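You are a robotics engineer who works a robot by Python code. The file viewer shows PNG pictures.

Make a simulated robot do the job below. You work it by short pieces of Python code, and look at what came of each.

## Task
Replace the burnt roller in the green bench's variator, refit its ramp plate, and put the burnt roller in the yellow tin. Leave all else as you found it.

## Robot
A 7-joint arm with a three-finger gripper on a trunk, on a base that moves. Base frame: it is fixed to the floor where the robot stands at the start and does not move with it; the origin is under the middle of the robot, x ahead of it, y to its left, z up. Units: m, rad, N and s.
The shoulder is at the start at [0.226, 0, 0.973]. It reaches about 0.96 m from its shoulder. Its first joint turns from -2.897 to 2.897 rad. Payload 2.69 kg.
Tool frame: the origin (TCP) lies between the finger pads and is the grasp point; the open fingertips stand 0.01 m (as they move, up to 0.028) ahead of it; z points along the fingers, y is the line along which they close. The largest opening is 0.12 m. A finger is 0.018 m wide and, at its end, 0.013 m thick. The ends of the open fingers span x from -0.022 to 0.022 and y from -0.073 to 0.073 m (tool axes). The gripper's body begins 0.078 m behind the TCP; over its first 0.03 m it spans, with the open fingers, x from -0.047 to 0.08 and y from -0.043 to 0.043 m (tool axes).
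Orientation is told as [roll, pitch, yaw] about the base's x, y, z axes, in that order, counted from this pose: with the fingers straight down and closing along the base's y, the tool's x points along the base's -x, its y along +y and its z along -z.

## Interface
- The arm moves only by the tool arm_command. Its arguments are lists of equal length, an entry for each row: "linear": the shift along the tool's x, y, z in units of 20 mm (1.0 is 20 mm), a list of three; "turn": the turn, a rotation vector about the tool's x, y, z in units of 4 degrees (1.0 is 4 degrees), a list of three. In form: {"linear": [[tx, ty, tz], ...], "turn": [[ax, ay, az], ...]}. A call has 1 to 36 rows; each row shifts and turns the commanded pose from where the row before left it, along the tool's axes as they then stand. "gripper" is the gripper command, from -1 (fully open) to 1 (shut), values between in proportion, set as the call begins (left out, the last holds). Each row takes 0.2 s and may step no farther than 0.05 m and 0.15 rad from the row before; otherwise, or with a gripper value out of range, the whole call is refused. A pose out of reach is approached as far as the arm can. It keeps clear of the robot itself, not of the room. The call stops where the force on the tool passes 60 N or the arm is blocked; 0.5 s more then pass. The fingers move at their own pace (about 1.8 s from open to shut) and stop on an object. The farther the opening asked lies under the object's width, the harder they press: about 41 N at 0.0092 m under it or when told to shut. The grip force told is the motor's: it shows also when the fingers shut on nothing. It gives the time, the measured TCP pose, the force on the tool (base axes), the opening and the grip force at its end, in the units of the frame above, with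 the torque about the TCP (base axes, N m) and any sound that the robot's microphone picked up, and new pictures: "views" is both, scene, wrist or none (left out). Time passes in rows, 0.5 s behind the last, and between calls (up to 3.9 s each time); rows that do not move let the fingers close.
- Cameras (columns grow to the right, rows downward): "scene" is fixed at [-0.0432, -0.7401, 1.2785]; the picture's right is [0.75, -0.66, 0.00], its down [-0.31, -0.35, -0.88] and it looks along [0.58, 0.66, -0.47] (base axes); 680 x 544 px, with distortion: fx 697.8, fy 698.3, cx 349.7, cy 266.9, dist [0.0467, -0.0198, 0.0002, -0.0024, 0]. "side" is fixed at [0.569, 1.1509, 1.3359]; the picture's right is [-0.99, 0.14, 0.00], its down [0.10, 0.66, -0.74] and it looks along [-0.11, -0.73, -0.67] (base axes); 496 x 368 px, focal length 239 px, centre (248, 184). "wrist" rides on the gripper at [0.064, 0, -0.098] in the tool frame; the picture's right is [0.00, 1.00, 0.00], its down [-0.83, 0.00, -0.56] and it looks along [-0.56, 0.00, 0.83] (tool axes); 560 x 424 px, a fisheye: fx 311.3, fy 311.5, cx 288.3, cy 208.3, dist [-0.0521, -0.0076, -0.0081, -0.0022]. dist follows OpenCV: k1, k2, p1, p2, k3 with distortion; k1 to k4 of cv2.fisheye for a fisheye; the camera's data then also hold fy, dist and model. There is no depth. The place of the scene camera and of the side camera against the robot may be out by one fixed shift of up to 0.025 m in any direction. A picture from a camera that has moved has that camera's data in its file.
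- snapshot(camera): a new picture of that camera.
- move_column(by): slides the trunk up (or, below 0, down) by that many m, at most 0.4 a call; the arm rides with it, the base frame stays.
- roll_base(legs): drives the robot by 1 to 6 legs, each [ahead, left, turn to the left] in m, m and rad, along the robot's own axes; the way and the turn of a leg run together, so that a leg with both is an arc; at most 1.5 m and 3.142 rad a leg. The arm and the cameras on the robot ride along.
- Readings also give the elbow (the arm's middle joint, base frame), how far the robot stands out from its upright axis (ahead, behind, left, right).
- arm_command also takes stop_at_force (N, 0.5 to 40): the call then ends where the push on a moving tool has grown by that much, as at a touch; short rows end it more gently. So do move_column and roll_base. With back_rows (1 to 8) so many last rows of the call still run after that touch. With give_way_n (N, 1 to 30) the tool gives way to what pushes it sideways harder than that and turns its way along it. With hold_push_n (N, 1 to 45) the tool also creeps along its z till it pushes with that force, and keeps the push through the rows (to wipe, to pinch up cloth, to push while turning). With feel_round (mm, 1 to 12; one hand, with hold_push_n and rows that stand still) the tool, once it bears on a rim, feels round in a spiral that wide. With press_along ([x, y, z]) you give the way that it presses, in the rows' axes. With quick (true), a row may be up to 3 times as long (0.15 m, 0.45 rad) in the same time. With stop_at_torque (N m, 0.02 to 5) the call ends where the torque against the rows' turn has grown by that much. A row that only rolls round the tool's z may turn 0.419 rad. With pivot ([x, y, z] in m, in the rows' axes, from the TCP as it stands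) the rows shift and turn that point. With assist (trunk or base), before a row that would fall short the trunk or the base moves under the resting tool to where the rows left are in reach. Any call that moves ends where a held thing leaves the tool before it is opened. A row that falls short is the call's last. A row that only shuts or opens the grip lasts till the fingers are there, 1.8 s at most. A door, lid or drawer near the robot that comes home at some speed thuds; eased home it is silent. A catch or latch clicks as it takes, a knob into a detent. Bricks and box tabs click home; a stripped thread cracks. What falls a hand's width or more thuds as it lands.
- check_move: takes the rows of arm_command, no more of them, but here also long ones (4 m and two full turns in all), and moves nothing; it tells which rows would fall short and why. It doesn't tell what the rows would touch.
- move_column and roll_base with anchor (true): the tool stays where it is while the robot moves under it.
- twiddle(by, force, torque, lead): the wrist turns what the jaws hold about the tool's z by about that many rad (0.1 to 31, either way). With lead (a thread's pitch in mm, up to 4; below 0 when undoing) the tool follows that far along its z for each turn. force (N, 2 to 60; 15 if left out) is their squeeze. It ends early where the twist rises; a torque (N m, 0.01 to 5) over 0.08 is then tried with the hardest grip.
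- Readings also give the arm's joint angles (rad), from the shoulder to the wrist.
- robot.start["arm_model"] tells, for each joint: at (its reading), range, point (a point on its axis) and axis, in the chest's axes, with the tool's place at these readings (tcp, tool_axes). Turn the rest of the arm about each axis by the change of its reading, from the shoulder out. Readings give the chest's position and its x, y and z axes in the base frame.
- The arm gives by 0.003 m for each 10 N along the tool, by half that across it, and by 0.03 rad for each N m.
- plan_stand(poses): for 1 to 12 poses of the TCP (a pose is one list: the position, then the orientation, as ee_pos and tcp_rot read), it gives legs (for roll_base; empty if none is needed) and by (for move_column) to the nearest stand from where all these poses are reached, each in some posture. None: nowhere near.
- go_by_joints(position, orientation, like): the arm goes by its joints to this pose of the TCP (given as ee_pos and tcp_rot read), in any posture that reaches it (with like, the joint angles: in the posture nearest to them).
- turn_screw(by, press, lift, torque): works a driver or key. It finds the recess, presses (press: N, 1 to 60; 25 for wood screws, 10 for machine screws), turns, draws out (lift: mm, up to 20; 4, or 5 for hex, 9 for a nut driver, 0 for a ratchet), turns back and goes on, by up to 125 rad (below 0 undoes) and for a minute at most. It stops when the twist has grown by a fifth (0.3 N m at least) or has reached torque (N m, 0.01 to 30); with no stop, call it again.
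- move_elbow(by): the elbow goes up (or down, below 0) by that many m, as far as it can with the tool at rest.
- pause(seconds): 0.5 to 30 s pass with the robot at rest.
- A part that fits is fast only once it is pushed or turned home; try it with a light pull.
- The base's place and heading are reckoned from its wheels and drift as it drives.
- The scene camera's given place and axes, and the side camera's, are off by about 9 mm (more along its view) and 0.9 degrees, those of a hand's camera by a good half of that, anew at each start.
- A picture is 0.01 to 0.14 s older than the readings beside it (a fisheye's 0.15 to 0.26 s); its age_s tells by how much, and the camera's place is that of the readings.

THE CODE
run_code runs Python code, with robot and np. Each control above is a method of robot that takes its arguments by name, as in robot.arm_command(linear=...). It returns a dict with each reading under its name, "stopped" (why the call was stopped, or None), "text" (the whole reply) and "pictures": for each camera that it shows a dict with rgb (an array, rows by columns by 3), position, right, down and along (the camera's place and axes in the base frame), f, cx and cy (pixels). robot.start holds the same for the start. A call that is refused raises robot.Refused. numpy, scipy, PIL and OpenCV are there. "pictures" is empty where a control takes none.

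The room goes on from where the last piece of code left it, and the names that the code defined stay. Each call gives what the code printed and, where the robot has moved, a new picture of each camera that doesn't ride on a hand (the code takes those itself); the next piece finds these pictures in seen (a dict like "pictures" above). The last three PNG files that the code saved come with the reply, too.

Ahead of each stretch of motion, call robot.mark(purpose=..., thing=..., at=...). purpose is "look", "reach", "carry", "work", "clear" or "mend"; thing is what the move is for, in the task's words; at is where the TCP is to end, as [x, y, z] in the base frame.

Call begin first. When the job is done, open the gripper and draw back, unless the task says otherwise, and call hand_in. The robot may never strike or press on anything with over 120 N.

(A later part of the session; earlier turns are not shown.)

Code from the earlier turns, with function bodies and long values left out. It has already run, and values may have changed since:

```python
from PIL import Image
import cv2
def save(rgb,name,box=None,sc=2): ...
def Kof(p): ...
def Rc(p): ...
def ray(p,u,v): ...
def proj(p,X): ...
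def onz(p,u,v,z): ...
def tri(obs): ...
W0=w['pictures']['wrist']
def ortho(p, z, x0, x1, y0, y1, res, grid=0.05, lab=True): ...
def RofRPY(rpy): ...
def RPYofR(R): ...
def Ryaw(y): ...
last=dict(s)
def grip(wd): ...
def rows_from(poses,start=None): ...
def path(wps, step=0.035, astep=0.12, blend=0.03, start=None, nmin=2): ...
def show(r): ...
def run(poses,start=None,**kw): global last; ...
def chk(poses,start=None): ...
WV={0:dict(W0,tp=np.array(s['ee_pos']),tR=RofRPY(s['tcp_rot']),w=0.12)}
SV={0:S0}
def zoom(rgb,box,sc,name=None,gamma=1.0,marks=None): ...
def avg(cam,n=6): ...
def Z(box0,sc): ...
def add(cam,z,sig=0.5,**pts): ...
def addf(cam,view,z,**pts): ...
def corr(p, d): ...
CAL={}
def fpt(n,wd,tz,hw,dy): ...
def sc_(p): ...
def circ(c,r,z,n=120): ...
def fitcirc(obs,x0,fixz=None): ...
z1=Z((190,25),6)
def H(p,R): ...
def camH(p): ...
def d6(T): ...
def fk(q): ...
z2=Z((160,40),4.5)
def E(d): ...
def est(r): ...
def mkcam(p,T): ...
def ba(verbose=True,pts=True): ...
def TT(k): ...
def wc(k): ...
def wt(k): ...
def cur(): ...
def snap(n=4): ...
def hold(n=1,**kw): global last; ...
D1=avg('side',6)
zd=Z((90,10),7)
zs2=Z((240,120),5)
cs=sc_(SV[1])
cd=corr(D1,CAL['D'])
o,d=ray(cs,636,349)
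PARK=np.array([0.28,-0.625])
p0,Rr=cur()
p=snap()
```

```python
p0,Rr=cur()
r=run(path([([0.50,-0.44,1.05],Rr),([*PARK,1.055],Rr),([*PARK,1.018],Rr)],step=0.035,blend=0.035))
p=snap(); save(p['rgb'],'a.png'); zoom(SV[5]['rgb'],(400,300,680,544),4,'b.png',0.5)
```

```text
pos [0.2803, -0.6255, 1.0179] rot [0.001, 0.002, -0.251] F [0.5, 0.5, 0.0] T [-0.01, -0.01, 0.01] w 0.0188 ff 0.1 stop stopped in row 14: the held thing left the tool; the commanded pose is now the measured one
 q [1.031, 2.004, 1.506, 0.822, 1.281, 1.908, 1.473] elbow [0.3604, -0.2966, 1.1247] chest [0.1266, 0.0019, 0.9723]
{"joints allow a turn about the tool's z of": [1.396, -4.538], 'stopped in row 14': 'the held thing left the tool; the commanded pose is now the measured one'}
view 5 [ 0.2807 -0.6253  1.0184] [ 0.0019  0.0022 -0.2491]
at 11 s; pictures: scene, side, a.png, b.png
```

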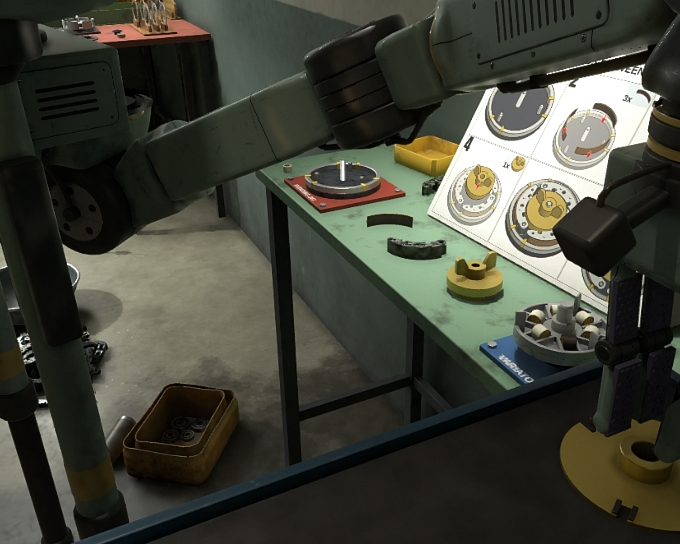

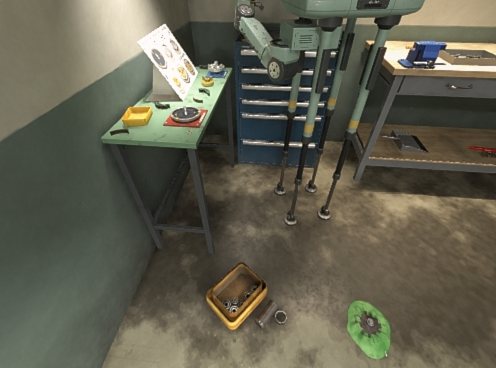

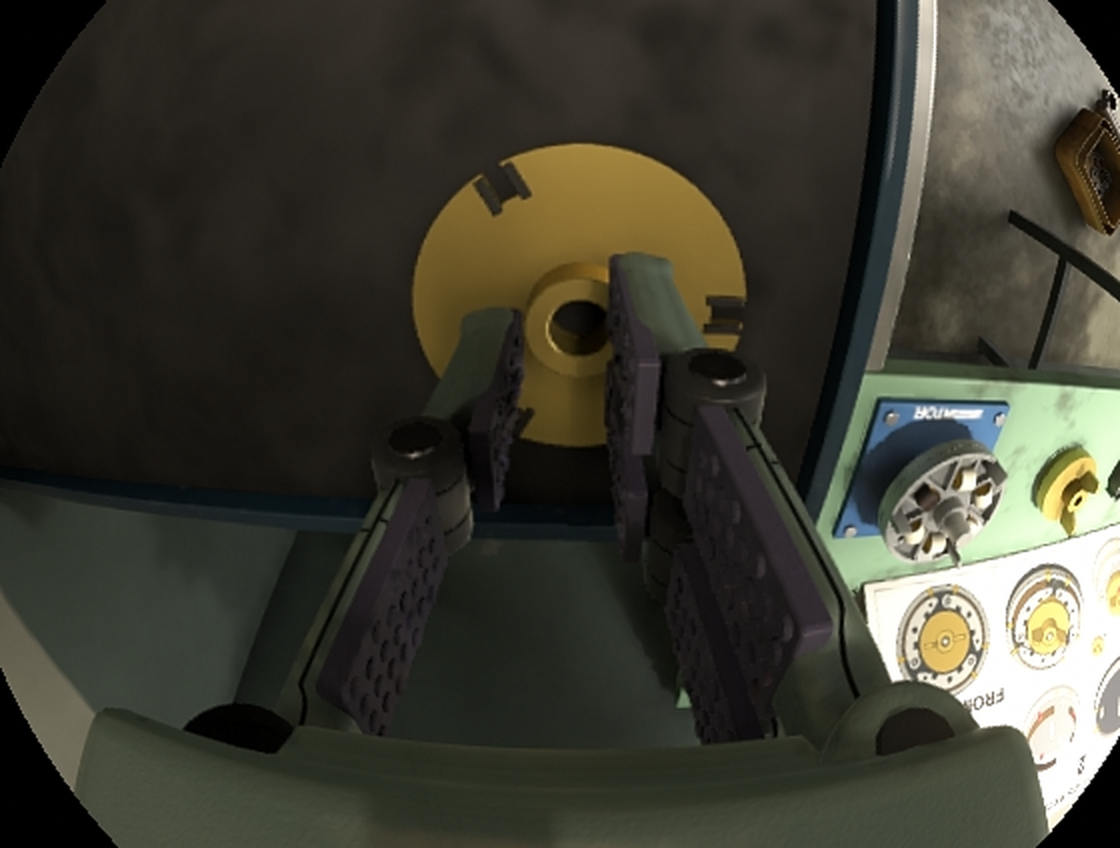

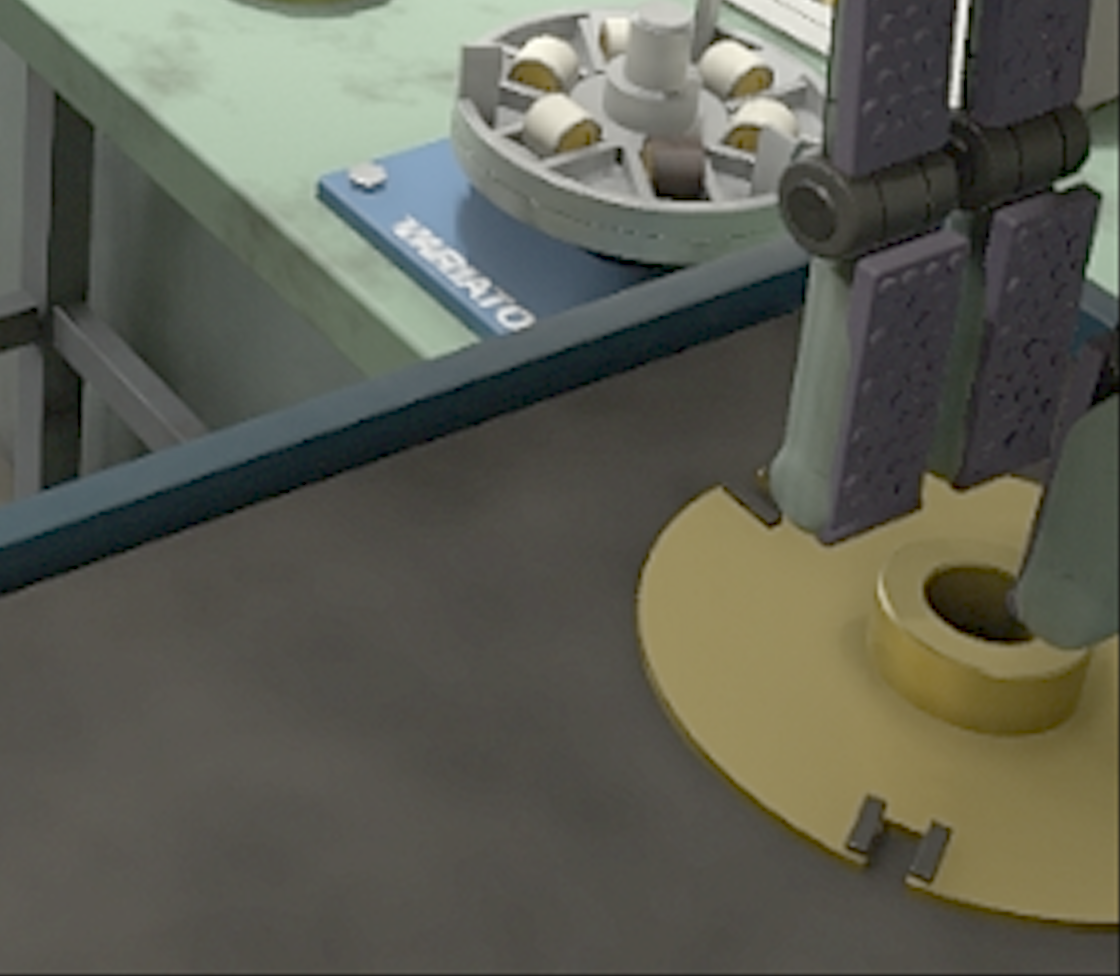

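```python
print(r['text'])
c5=wc(5); cs=sc_(SV[5]); zf=lambda x,y:(x/2-.25,y/2-.25); z5=Z((400,300),4)
wp=[zf(*a) for a in[(580,143),(660,160),(720,213),(745,285),(540,148),(455,198),(420,255),(413,300),(430,362),(560,446),(595,446)]]
sp=[z5(*a) for a in[(637,600),(660,535),(705,496),(655,680),(740,785),(820,838),(1000,906),(1100,918)]]
print('disc',fitcirc([(c5,wp),(cs,sp)],[0.28,-0.62,0.048,0.96]))
for z in(0.95,0.96,0.97,0.98): print(z,fitcirc([(c5,wp)],[0.28,-0.62,0.048,z],z),fitcirc([(cs,sp)],[0.28,-0.62,0.048,z],z))
zoom(WV[5]['rgb'],(405,185,525,300),9,'a.png',0.8); zoom(SV[5]['rgb'],(500,280,630,380),9,'b.png',0.7)
zoom(avg('side')['rgb'],(200,0,320,90),9,'c.png',0.6)
```

```text
time: 11.1
ee_pos: [0.2803, -0.6255, 1.0179]
tcp_rot: [0.001, 0.002, -0.251]
wrist_force: [0.5, 0.5, 0.0]
torque: [-0.01, -0.01, 0.01]
gripper_width: 0.0188
finger_force: 0.1
joint angles: [1.031, 2.004, 1.506, 0.822, 1.281, 1.908, 1.473]
elbow: [0.3604, -0.2966, 1.1247]
joints allow a turn about the tool's z of: [1.396, -4.538]
trunk travel left (down, up): [-0.55, 0.063]
robot x, y, heading: [0.001, -0.0018, 0.002]
stands out: [0.429, 0.306, 0.306, 0.673]
chest position: [0.1266, 0.0019, 0.9723]
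chest axes: [[1.0, 0.0, -0.0001], [0.0, 1.0, 0.0001], [0.0001, -0.0001, 1.0]]
stopped in row 14: the held thing left the tool; the commanded pose is now the measured one
disc (array([ 0.2853, -0.6222,  0.0463,  0.9627]), np.float64(0.0004194801726807339))
0.95 (array([ 0.2909, -0.6237,  0.0498,  0.95  ]), np.float64(0.00023489306198680977)) (array([ 0.3005, -0.6171,  0.0493,  0.95  ]), np.float64(0.00020848825800974844))
0.96 (array([ 0.2865, -0.6227,  0.0469,  0.96  ]), np.float64(0.00022083248396458682)) (array([ 0.2894, -0.6212,  0.0477,  0.96  ]), np.float64(0.00020194278675148548))
0.97 (array([ 0.2821, -0.6217,  0.0439,  0.97  ]), np.float64(0.00020677190594269802)) (array([ 0.2783, -0.6254,  0.0462,  0.97  ]), np.float64(0.00019539731550429623))
0.98 (array([ 0.2777, -0.6208,  0.0409,  0.98  ]), np.float64(0.0001927113279210119)) (array([ 0.2672, -0.6295,  0.0446,  0.98  ]), np.float64(0.00018885184423503583))
at 11 s; pictures: a.png, b.png, c.png
```

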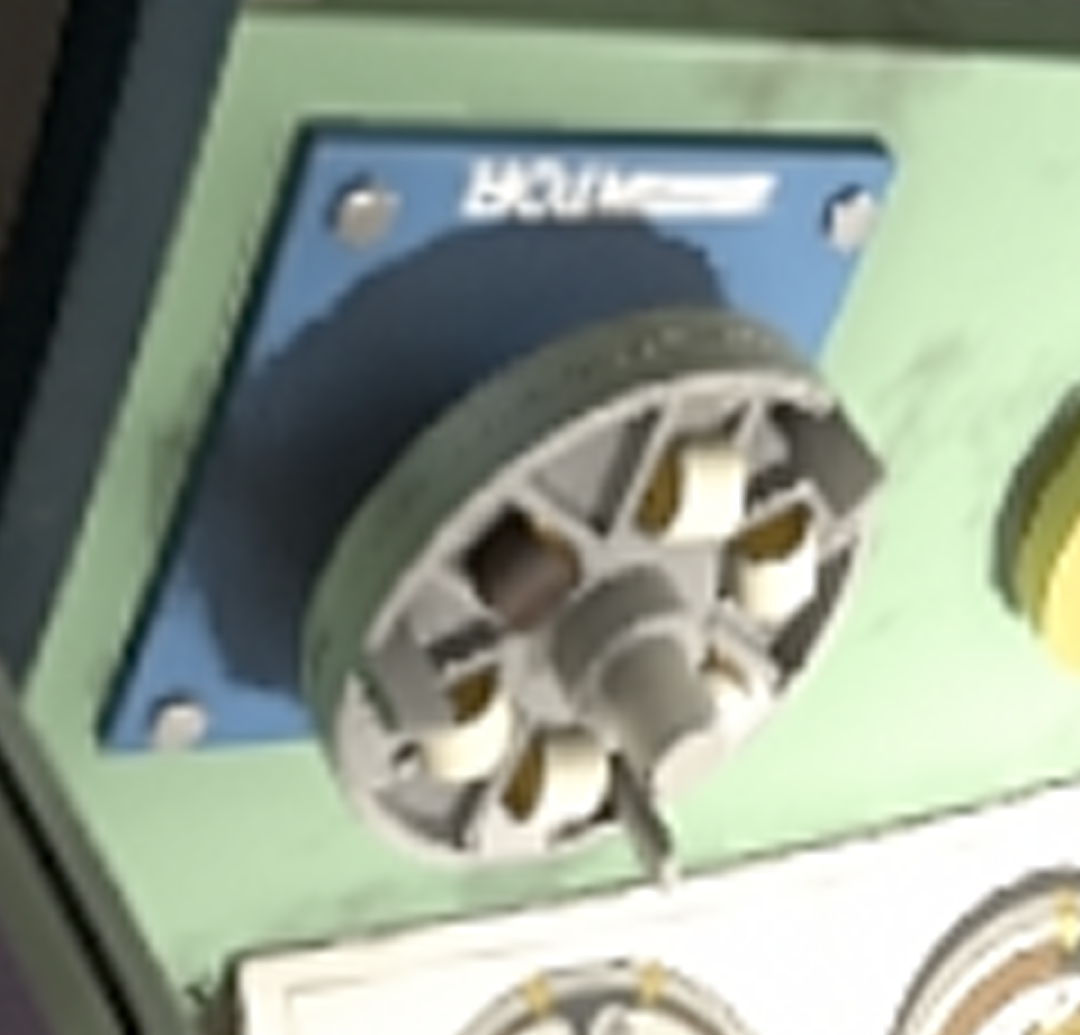

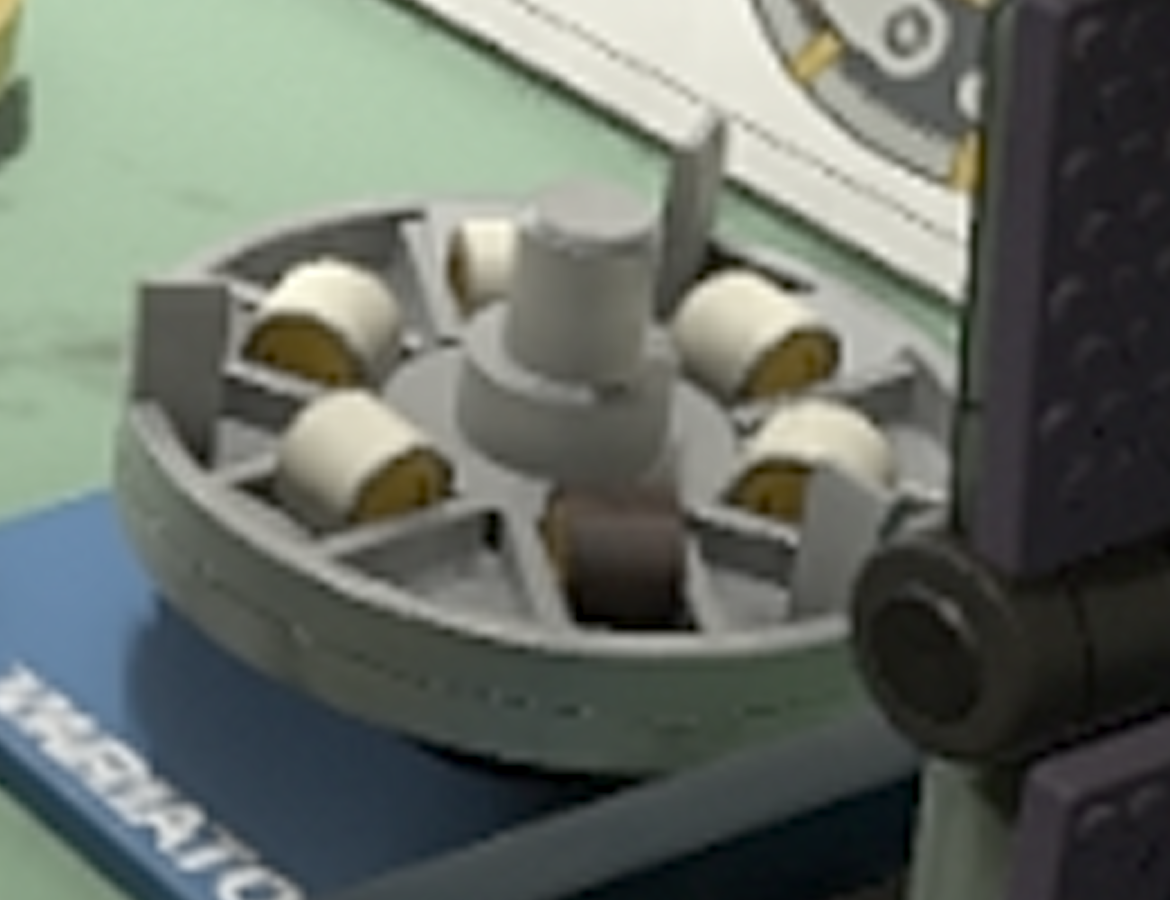

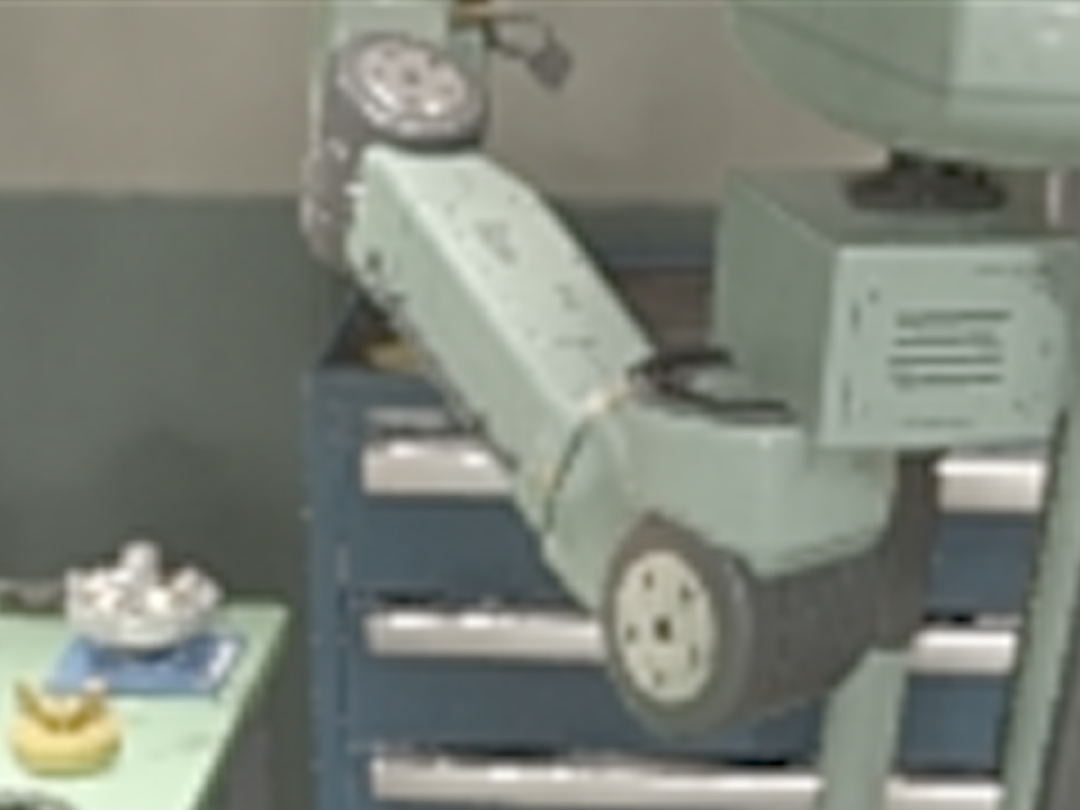

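```python
z5w=Z((405,185),9); z5s=Z((500,280),9)
add(5,z5w,bFR=(362,218),bFL=(850,222),bBR=(178,725),shaft=(690,765))
add(5,zf,0.8,wn=(1078,498),fa=(945,641),shR=(863,585))
add(4,z2,bFR=(240,48),bFL=(882,56))
add(1,z1,0.8,bBR=(224,793))
addf('S',5,z5,A1=(828,545),A2=(921,507),B1=(962,491))
add(5,zf,0.7,pn1=(494,214),pn2=(531,195))
add('S',z5,0.7,pn1=(950,826),pn2=(868,796))
ba(pts=['shaft','bFR','bFL','pn1','pn2','roller'])
c5=wc(5); cs=sc_(SV[5]); C=CAL['X']['shaft'][:2].copy()
print('disc',fitcirc([(c5,wp),(cs,sp)],[0.28,-0.62,0.048,0.96]))
def pol(X): d=X[:2]-C; return np.round([np.hypot(*d),np.degrees(np.arctan2(d[1],d[0]))%360,X[2]],4)
print('rim outer top',fitcirc([(cs,[z5s(*a) for a in[(640,655),(450,630),(300,575),(190,500),(128,410),(260,228),(400,199),(790,640),(900,315)]]),(c5,[z5w(*a) for a in[(730,368),(560,425),(420,555),(350,690),(400,845),(520,862),(820,650)]])],[0.52,-0.425,0.05,0.865]))
for nm,a,b in[('wedge tip',(606,541),(497,508)),('wedge o1',(531,474),(541,625)),('wedge o2',(660,405),(337,560))]:
    X,e=tri([(c5,*z5w(*a)),(cs,*z5s(*b))]); print(nm,X,pol(X),e)
for z in(0.864,0.866,0.868):
    print(z,[pol(onz(cs,*z5s(*a),z)) for a in[(405,497),(793,375),(303,363),(772,503)]])
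```

```text
res 5 wn [0.0024 1.6744]
  fres 0 0 C1 [-0.2305  1.3088]
  fres S 1 A2 [-1.6482  0.1564]
  fres 2 2 B2 [-0.8     1.7642]
  fres 3 3 A1 [ 1.2587 -0.4977]
cost 63.95509816584365 303
W [ 0.0012 -0.0024 -0.0018 -0.0146  0.0107 -0.0009] +- [0.0003 0.0007 0.0009 0.0028 0.002  0.0015]
S [-0.0013  0.0217 -0.008   0.0121 -0.01    0.0087] +- [0.0015 0.0024 0.0018 0.0028 0.0018 0.0024]
D [ 0.0001 -0.0015 -0.0028 -0.018   0.0078  0.0101] +- [0.0071 0.0106 0.0111 0.0067 0.007  0.0093]
hw 0.0087 +- 0.0001
dy 0.0005 +- 0.0002
tz {0: (0.12, 0.01), 1: (0.0702, 0.0256), 2: (0.0441, 0.0287), 3: (0.0287, 0.0286), 5: (0.0188, 0.0312)}
view 0 [ 0.0001 -0.0001 -0.0002  0.0014 -0.0011  0.0007]
view 1 [ 0.0003  0.0014  0.0003 -0.001   0.0071 -0.0016]
view 2 [-0.0001 -0.0004 -0.0004  0.0005 -0.0004  0.0003]
view 3 [-0.0001 -0.0002  0.0006 -0.0002 -0.0002  0.0001]
view 4 [-0.     -0.0002  0.0002  0.0003 -0.0001 -0.0002]
view 5 [-0.0002  0.0002 -0.0005 -0.0017 -0.0015  0.0009]
bFR [ 0.4618 -0.4596  0.8276] [0.0005 0.0004 0.0014]
bFL [ 0.4876 -0.3625  0.8287] [0.0005 0.0004 0.0013]
shaft [ 0.5226 -0.4239  0.8929] [0.0005 0.0003 0.0012]
roller [0.6745 0.2714 0.8333] [0.003  0.0044 0.0029]
pn1 [ 0.2544 -0.6377  0.9596] [0.0007 0.0005 0.0017]
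pn2 [ 0.2521 -0.6269  0.9586] [0.0007 0.0005 0.0017]
disc (array([ 0.2885, -0.6225,  0.048 ,  0.9576]), np.float64(0.0002400501741820721))
rim outer top (array([ 0.5157, -0.4271,  0.0492,  0.8704]), np.float64(0.0007042928341160012))
wedge tip [ 0.5006 -0.4304  0.8654] [  0.0229 196.4766   0.8654] [0.0001, 0.0001]
wedge o1 [ 0.4778 -0.4501  0.8699] [  0.0518 210.3446   0.8699] [0.0005, 0.0005]
wedge o2 [ 0.4704 -0.4293  0.8711] [  0.0524 185.8805   0.8711] [0.0001, 0.0001]
0.864 [array([  0.0261, 173.0573,   0.864 ]), array([  0.0326, 338.7112,   0.864 ]), array([  0.0302, 109.7518,   0.864 ]), array([  0.0259, 279.139 ,   0.864 ])]
0.866 [array([  0.0287, 177.0205,   0.866 ]), array([  0.0304, 333.8382,   0.866 ]), array([  0.0297, 116.1013,   0.866 ]), array([  0.0271, 272.5188,   0.866 ])]
0.868 [array([  0.0314, 180.3089,   0.868 ]), array([  0.0285, 328.2696,   0.868 ]), array([  0.0295, 122.6024,   0.868 ]), array([  0.0286, 266.5389,   0.868 ])]
at 11 s; pictures: none, as the robot has not moved
```

```python
g44=np.radians(44)
p0,Rr=cur()
ps=path([([0.30,-0.61,1.045],Rr),([0.47,-0.47,1.04],Ryaw(g44*0.8)),([0.521,-0.4255,0.99],Ryaw(g44)),([0.521,-0.4255,0.942],Ryaw(g44))],step=0.035,blend=0.03); chk(ps)
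robot.mark(purpose='reach',thing='burnt roller',at=[0.493,-0.452,0.895])
r=run(ps)
p=snap(8); zoom(p['rgb'],(170,30,400,250),5,'a.png',0.8); zoom(SV[6]['rgb'],(500,240,630,380),8,'b.png',0.6)
zoom(SV[5]['rgb'],(580,380,680,480),10,'c.png',0.45)
```

```text
14 every row is in reach
pos [0.5196, -0.4257, 0.9423] rot [0.003, -0.004, 0.769] F [0.1, -0.2, -0.2] T [0.0, -0.03, 0.02] w 0.0188 ff 0.0 stop None
 q [0.112, 1.96, 1.417, 1.581, 1.176, 1.714, 0.621] elbow [0.5514, -0.0695, 1.1149] chest [0.1265, 0.0019, 0.9724]
{"joints allow a turn about the tool's z of": [2.443, -3.665]}
view 6 [ 0.5197 -0.4254  0.9423] [ 0.0029 -0.004   0.7694]
at 14 s; pictures: scene, side, a.png, b.png, c.png
```

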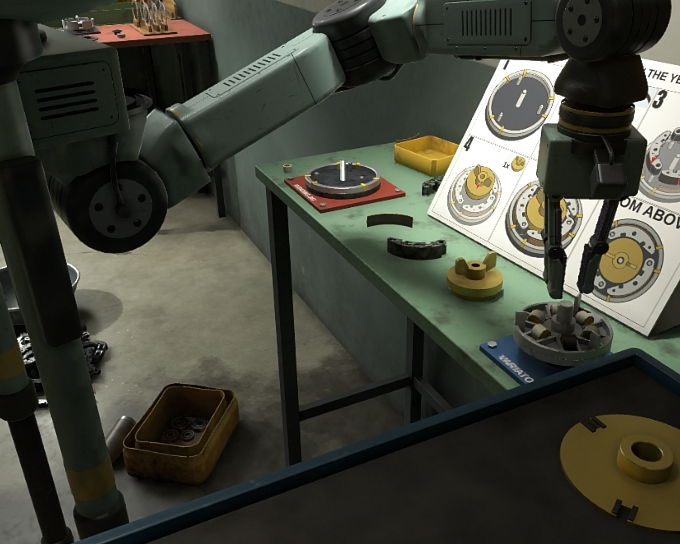

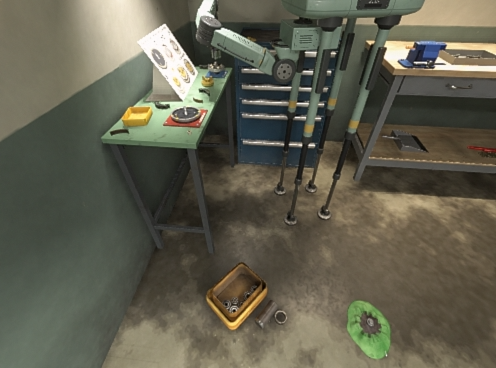

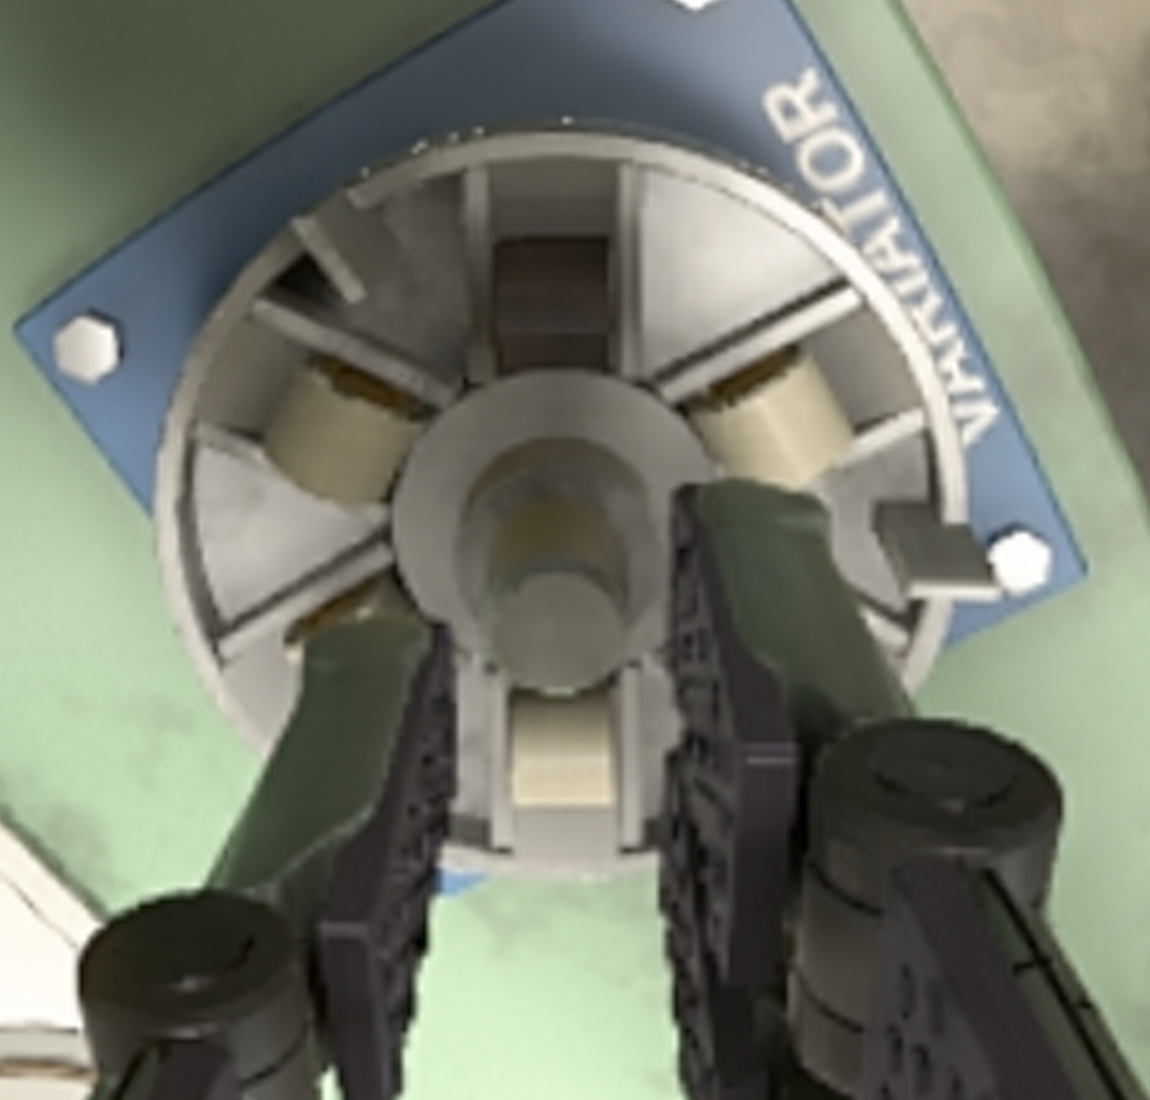

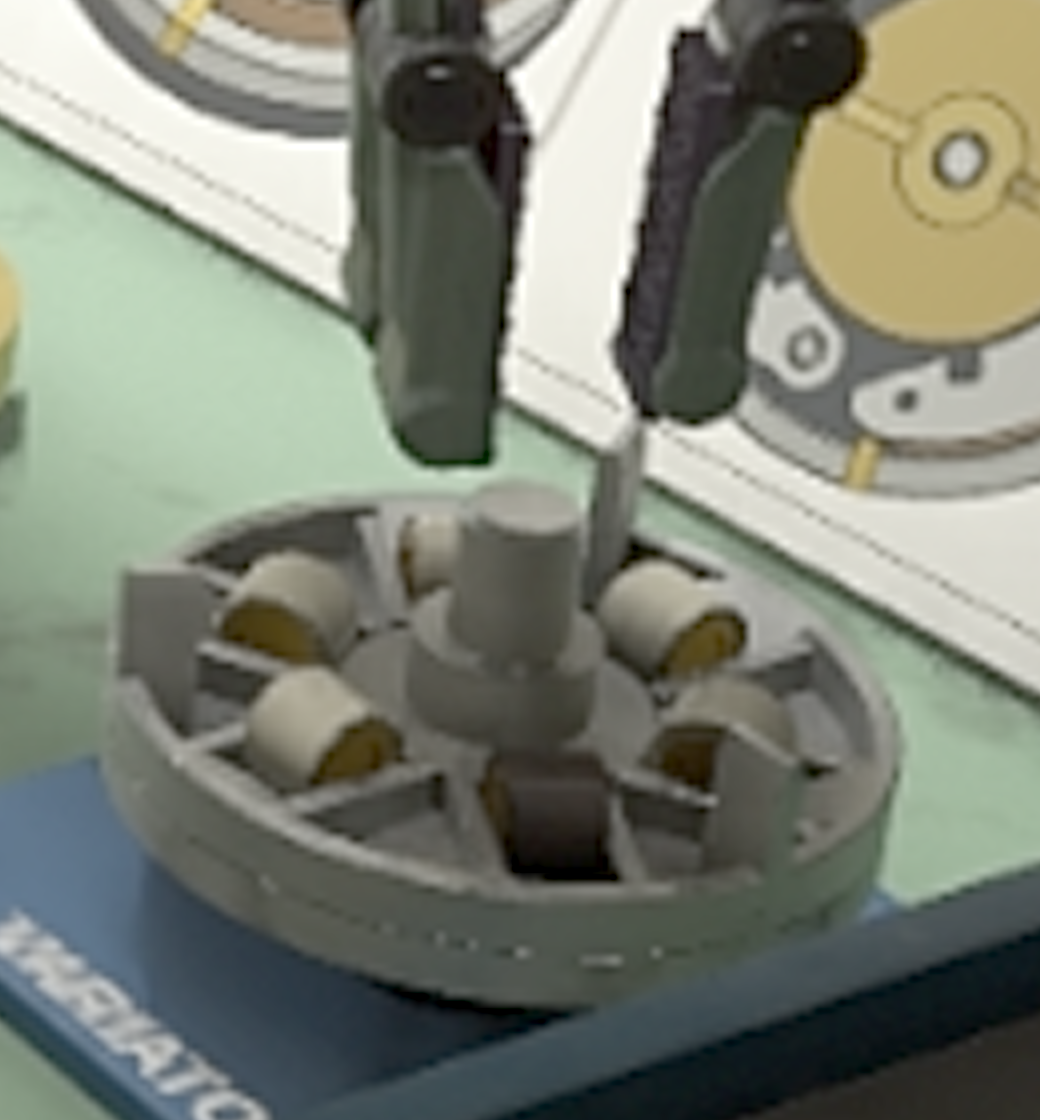

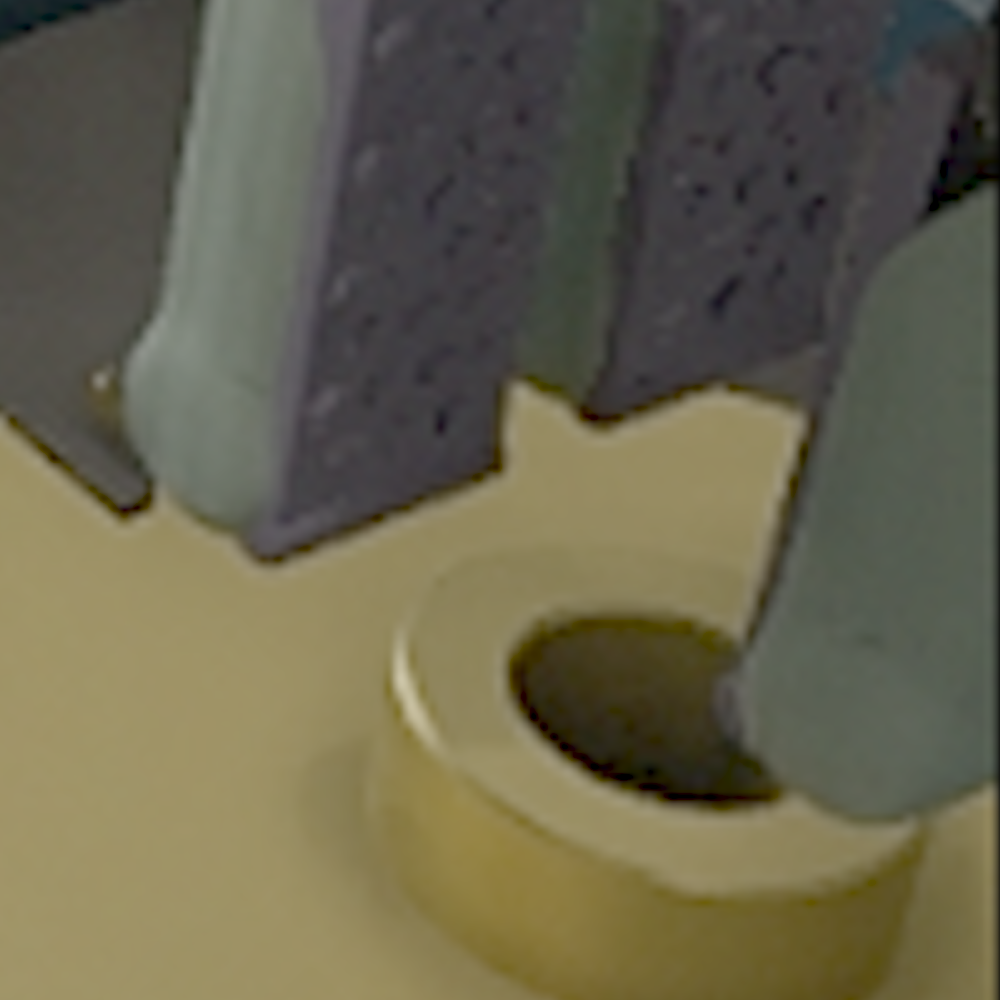

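```python
z6=Z((170,30),5); z6s=Z((500,240),8)
add(6,z6,bBR=(86,348),bFL=(1021,561),shaft=(558,632),cFL=(1088,572))
add(6,z6,0.6,g1i=(356,299),g2i=(910,590),g2o=(996,591),g1o=(298,222))
add(3,z2,0.6,g1i=(172,608),g1o=(79,612),g2i=(778,287),g2o=(836,199))
add('S',z6s,0.7,g1i=(724,730),g1o=(797,768),g2o=(123,570),g2i=(198,572))
addf(6,6,z6,A1=(675,487),C1=(449,625))
addf('S',6,z6s,A1=(491,463))
ba(pts=['shaft','bFR','bFL','bBR','bBL','g1i','g1o','g2i','g2o','roller'])
C=CAL['X']['shaft'][:2].copy(); cs=sc_(SV[6]); c6=wc(6)
for n in('g1i','g1o','g2i','g2o'): print(n,pol(CAL['X'][n]))
psi=np.radians(np.mean([pol(CAL['X']['g1o'])[1]-30,pol(CAL['X']['g2o'])[1]+90])); print('psi',np.degrees(psi))
def AB(a,b,z):  # channel frame: a outward, b toward the guide side (ccw)
    return np.array([C[0]+a*np.cos(psi)-b*np.sin(psi),C[1]+a*np.sin(psi)+b*np.cos(psi),z+0*a]).T
def ab(X): d=np.array(X)[:2]-C; return np.array([d[0]*np.cos(psi)+d[1]*np.sin(psi),-d[0]*np.sin(psi)+d[1]*np.cos(psi),X[2]])
def orthoab(p,z,a0=-0.01,a1=0.06,b0=-0.04,b1=0.04,res=0.00007,gamma=0.7,grid=0.005):
    A,B=np.meshgrid(np.arange(a1,a0,-res),np.arange(b1,b0,-res),indexing='ij')
    uv=proj(p,AB(A.ravel(),B.ravel(),z)).reshape(A.shape+(2,)).astype(np.float32)
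    im=cv2.remap(p['rgb'],uv[...,0],uv[...,1],cv2.INTER_CUBIC); im=(255*(im/255.)**gamma).astype(np.uint8); ov=im.copy()
    for a in np.arange(a0,a1,grid):
        r_=int(round((a1-a)/res)); cv2.line(ov,(0,r_),(im.shape[1],r_),(0,255,255),1); [cv2.putText(i,'%.0f'%(a*1000),(2,r_-2),0,0.45,(255,0,0),1) for i in(im,ov)]
    for b in np.arange(b0,b1,grid):
        c=int(round((b1-b)/res)); cv2.line(ov,(c,0),(c,im.shape[0]),(0,255,255),1); [cv2.putText(i,'%.0f'%(b*1000),(c+2,12),0,0.45,(255,0,0),1) for i in(im,ov)]
    return cv2.addWeighted(im,0.75,ov,0.25,0)
print('rim',fitcirc([(c6,[z6(*a) for a in[(560,131),(400,163),(230,312),(157,500),(180,640),(760,178),(900,315),(962,460),(540,880)]]),(cs,[z6s(*a) for a in[(570,900),(400,878),(250,820),(150,745),(800,852),(885,770),(330,498),(240,522),(800,610)]])],[0.52,-0.425,0.05,0.865]))
print('inner disc',fitcirc([(c6,[z6(*a) for a in[(555,368),(392,520),(440,413),(670,410),(420,610)]]),(cs,[z6s(*a) for a in[(342,668),(375,637),(652,705),(640,685),(500,758)]])],[0.52,-0.425,0.02,0.865]))
print('collar',fitcirc([(c6,[z6(*a) for a in[(462,560),(655,555),(556,462)]]),(cs,[z6s(*a) for a in[(411,630),(603,638),(505,682),(440,665)]])],[0.52,-0.425,0.012,0.875]))
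Image.fromarray(orthoab(c6,0.8655)).save('a.png')
print('tool',ab(TT(6)[:3,3]),np.degrees(RPYofR(TT(6)[:3,:3])))
```

```text
res S g1i [1.1046 0.0101]
  res 5 wn [0.0315 1.6721]
  fres 0 0 C1 [-0.1288  1.3329]
  fres S 1 A2 [-1.7085  0.16  ]
  fres S 1 B2 [-1.3758  0.0335]
  fres 2 2 B2 [-0.712   1.7481]
  fres 3 3 A1 [ 1.271  -0.4613]
cost 73.32847040869977 347
W [ 0.0015 -0.0023 -0.0019 -0.0137  0.0087 -0.0012] +- [0.0003 0.0006 0.0009 0.0024 0.0019 0.0015]
S [-0.0018  0.0207 -0.0085  0.0106 -0.0095  0.009 ] +- [0.0014 0.0023 0.0017 0.0027 0.0017 0.0022]
D [-0.0003 -0.0008 -0.0021 -0.0172  0.0087  0.0096] +- [0.0071 0.0105 0.0111 0.0067 0.007  0.0093]
hw 0.0087 +- 0.0001
dy 0.0005 +- 0.0001
tz {0: (0.12, 0.01), 1: (0.0702, 0.0257), 2: (0.0441, 0.0288), 3: (0.0287, 0.0288), 5: (0.0188, 0.0312), 6: (0.0188, 0.0286)}
view 0 [ 0.0001 -0.0001 -0.0001  0.0011 -0.0008  0.0005]
view 1 [ 0.0004  0.0013  0.0003 -0.0011  0.0074 -0.0017]
view 2 [ 0.0001 -0.0006 -0.0004  0.0006 -0.0002  0.0002]
view 3 [-0.     -0.0003  0.0006  0.0001 -0.     -0.0003]
view 4 [ 0.0001 -0.0003  0.0002  0.0004 -0.     -0.0003]
view 5 [-0.0002  0.0002 -0.0006 -0.0025 -0.0016  0.0005]
view 6 [-0.0006 -0.0002  0.      0.0005 -0.0007  0.0013]
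bFR [ 0.4614 -0.4598  0.8278] [0.0005 0.0004 0.0014]
bFL [ 0.4871 -0.3627  0.829 ] [0.0004 0.0004 0.0012]
bBL [ 0.5838 -0.389   0.8291] [0.0012 0.0006 0.0022]
shaft [ 0.5222 -0.424   0.8931] [0.0004 0.0003 0.0012]
roller [0.6742 0.2706 0.8327] [0.003  0.0043 0.0028]
bBR [ 0.5573 -0.4852  0.8287] [0.0008 0.0005 0.0018]
g1i [ 0.5121 -0.4624  0.8819] [0.0005 0.0004 0.0013]
g2i [ 0.4943 -0.3958  0.8819] [0.0004 0.0004 0.0013]
g2o [ 0.487  -0.3889  0.8822] [0.0004 0.0004 0.0014]
g1o [ 0.5097 -0.4727  0.882 ] [0.0004 0.0004 0.0013]
g1i [  0.0397 255.2017   0.8819]
g1o [  0.0503 255.5977   0.882 ]
g2i [  0.0397 134.6505   0.8819]
g2o [  0.0497 135.0996   0.8822]
psi 225.34865000000002
rim (array([ 0.5222, -0.4233,  0.0496,  0.8657]), np.float64(0.0006306970210073324))
inner disc (array([ 0.5206, -0.4255,  0.0192,  0.8677]), np.float64(0.0008420864815501363))
collar (array([ 0.5218, -0.4245,  0.0118,  0.8741]), np.float64(0.0005260748021584841))
tool [ 0.0022 -0.0006  0.9423] [ 0.1392 -0.2661 44.01  ]
at 14 s; pictures: a.png
```

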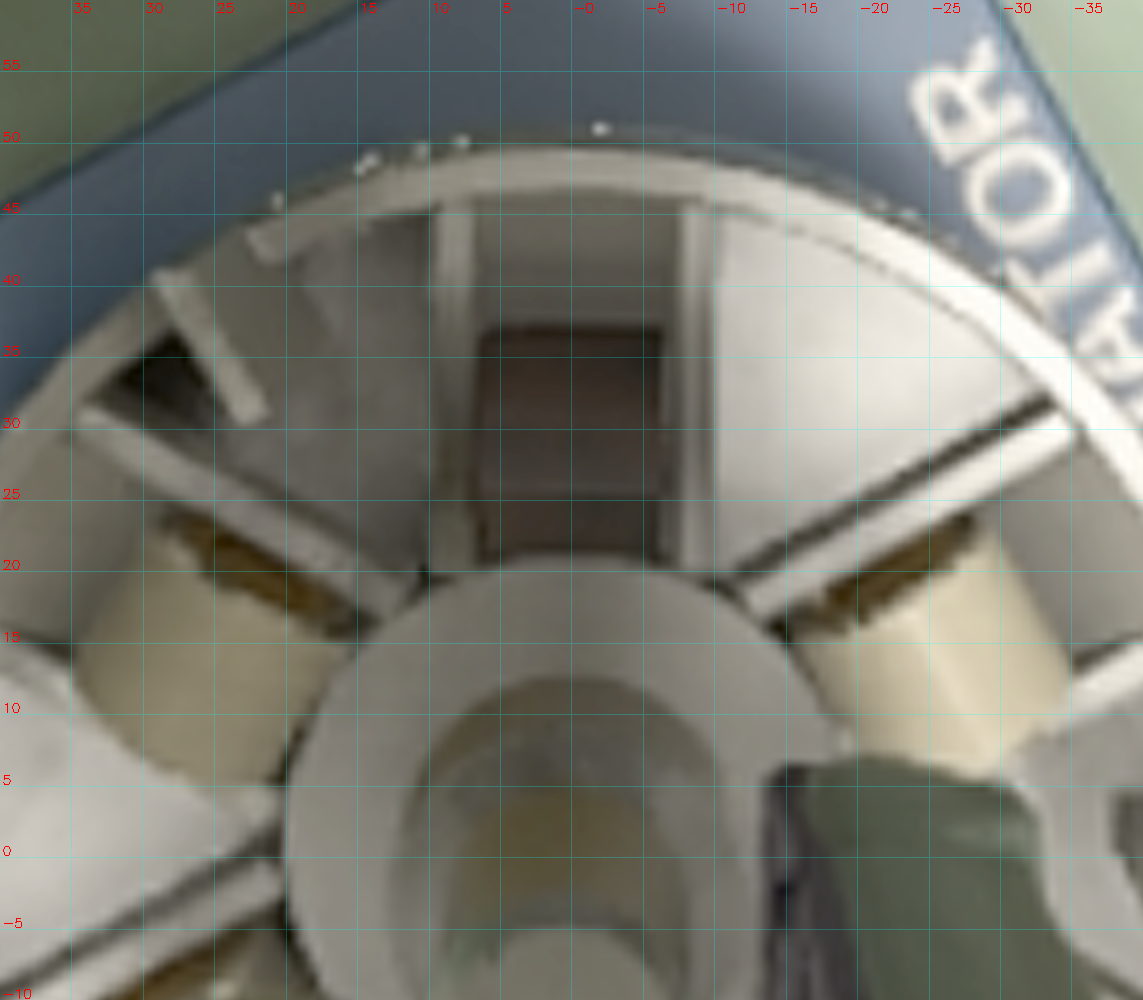

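```python
psi=np.radians(225.2); RB=Ryaw(psi)
p0,Rr=cur()
wps=[(AB(0.020,0,0.940),Ryaw(np.radians(135))),(AB(0.037,0,0.930),Ryaw(np.radians(220))),(AB(0.0385,-0.0003,0.917),RB)]
ps=path(wps,step=0.02,astep=0.14,blend=0.01); chk(ps)
robot.mark(purpose='reach',thing='burnt roller',at=AB(0.0395,0,0.895).tolist())
r=run(ps,gripper=grip(0.0159))
p=snap(8); zoom(p['rgb'],(200,60,380,270),5.5,'a.png',0.7); zoom(SV[7]['rgb'],(500,250,630,380),8,'b.png',0.6)
```

```text
24 every row is in reach
pos [0.4954, -0.4501, 0.9176] rot [0.002, -0.002, -2.348] F [0.0, 0.1, 1.1] T [-0.03, 0.01, -0.04] w 0.0159 ff 0.2 stop None
 q [0.18, 1.965, 1.489, 1.593, 1.176, 1.634, -2.595] elbow [0.5485, -0.0934, 1.115] chest [0.1264, 0.0002, 0.9744]
{"joints allow a turn about the tool's z of": [5.585, -0.524]}
view 7 [ 0.4953 -0.4508  0.9167] [ 0.0032 -0.0021 -2.3488]
at 20 s; pictures: scene, side, a.png, b.png
```

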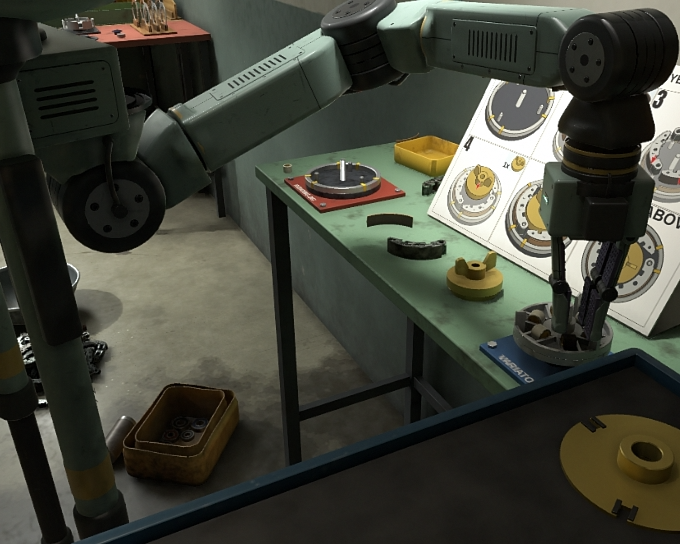

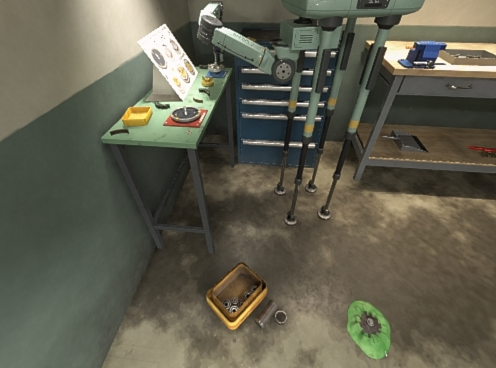

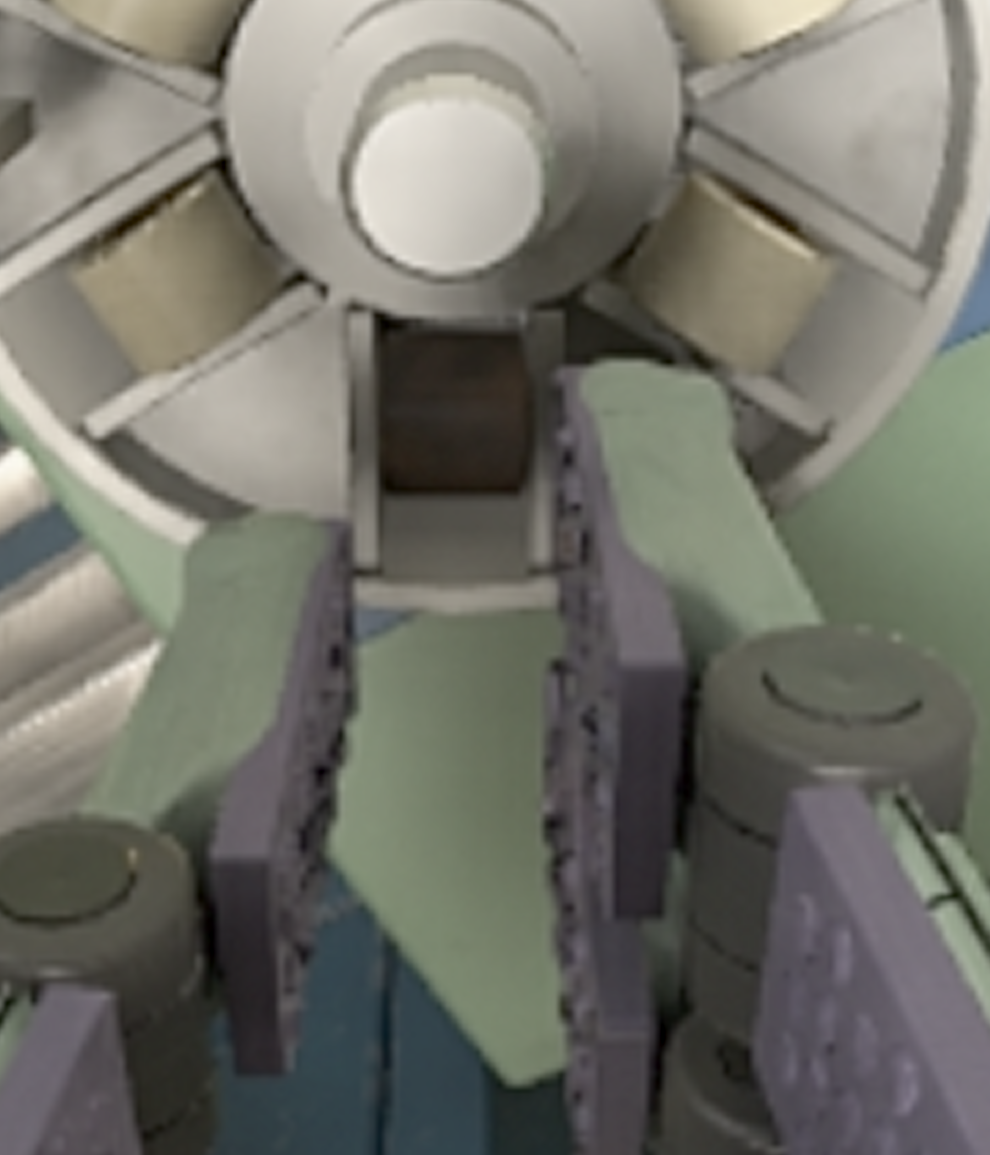

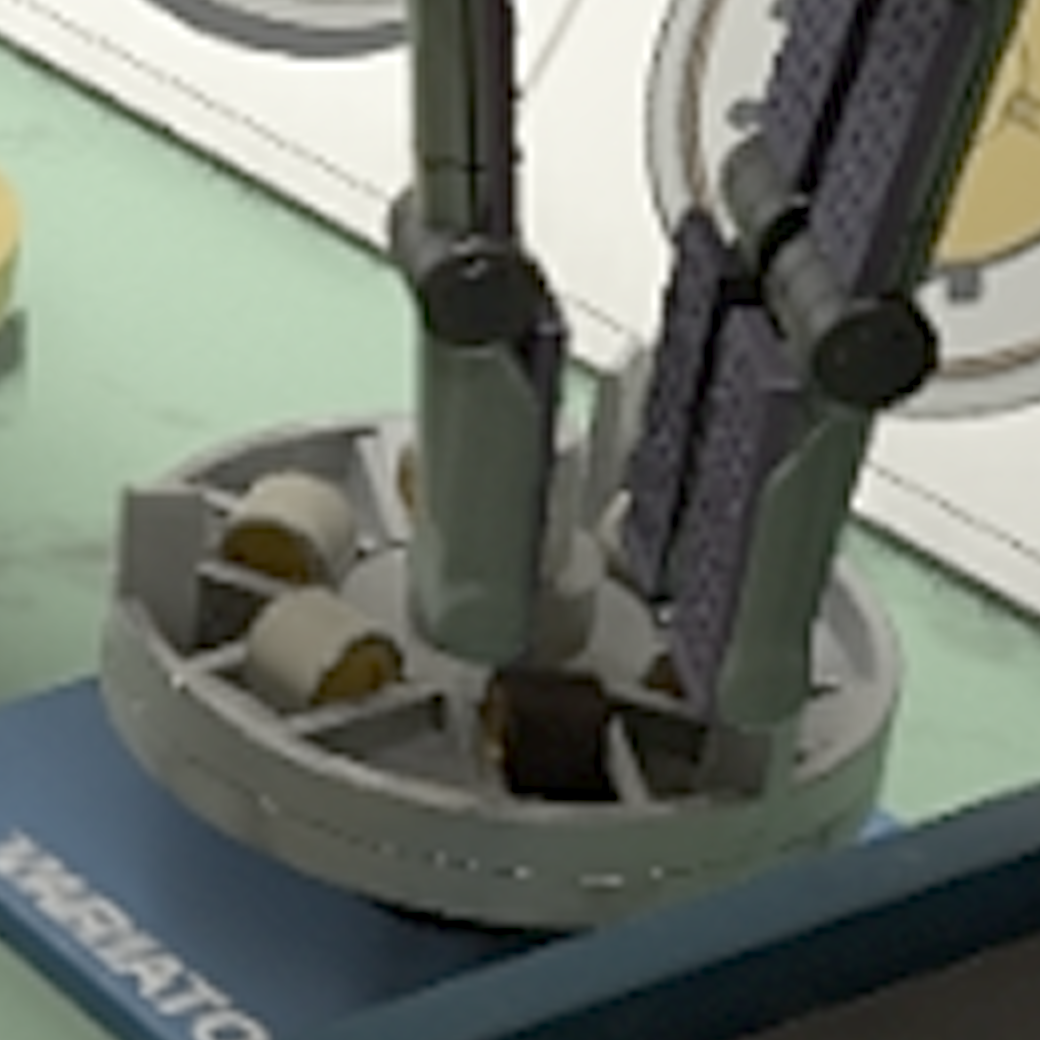

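```python
print(last['text'])
zoom(WV[7]['rgb'],(130,0,440,230),4,'a.png',0.9)
```

```text
time: 19.6
ee_pos: [0.4954, -0.4501, 0.9176]
tcp_rot: [0.002, -0.002, -2.348]
wrist_force: [0.0, 0.1, 1.1]
torque: [-0.03, 0.01, -0.04]
gripper_width: 0.0159
finger_force: 0.2
joint angles: [0.18, 1.965, 1.489, 1.593, 1.176, 1.634, -2.595]
elbow: [0.5485, -0.0934, 1.115]
joints allow a turn about the tool's z of: [5.585, -0.524]
trunk travel left (down, up): [-0.55, 0.063]
robot x, y, heading: [0.001, -0.0018, 0.002]
stands out: [0.615, 0.306, 0.306, 0.499]
chest position: [0.1264, 0.0002, 0.9744]
chest axes: [[1.0, 0.0, 0.0], [0.0, 1.0, 0.0001], [0.0, -0.0001, 1.0]]
at 20 s; pictures: a.png
```

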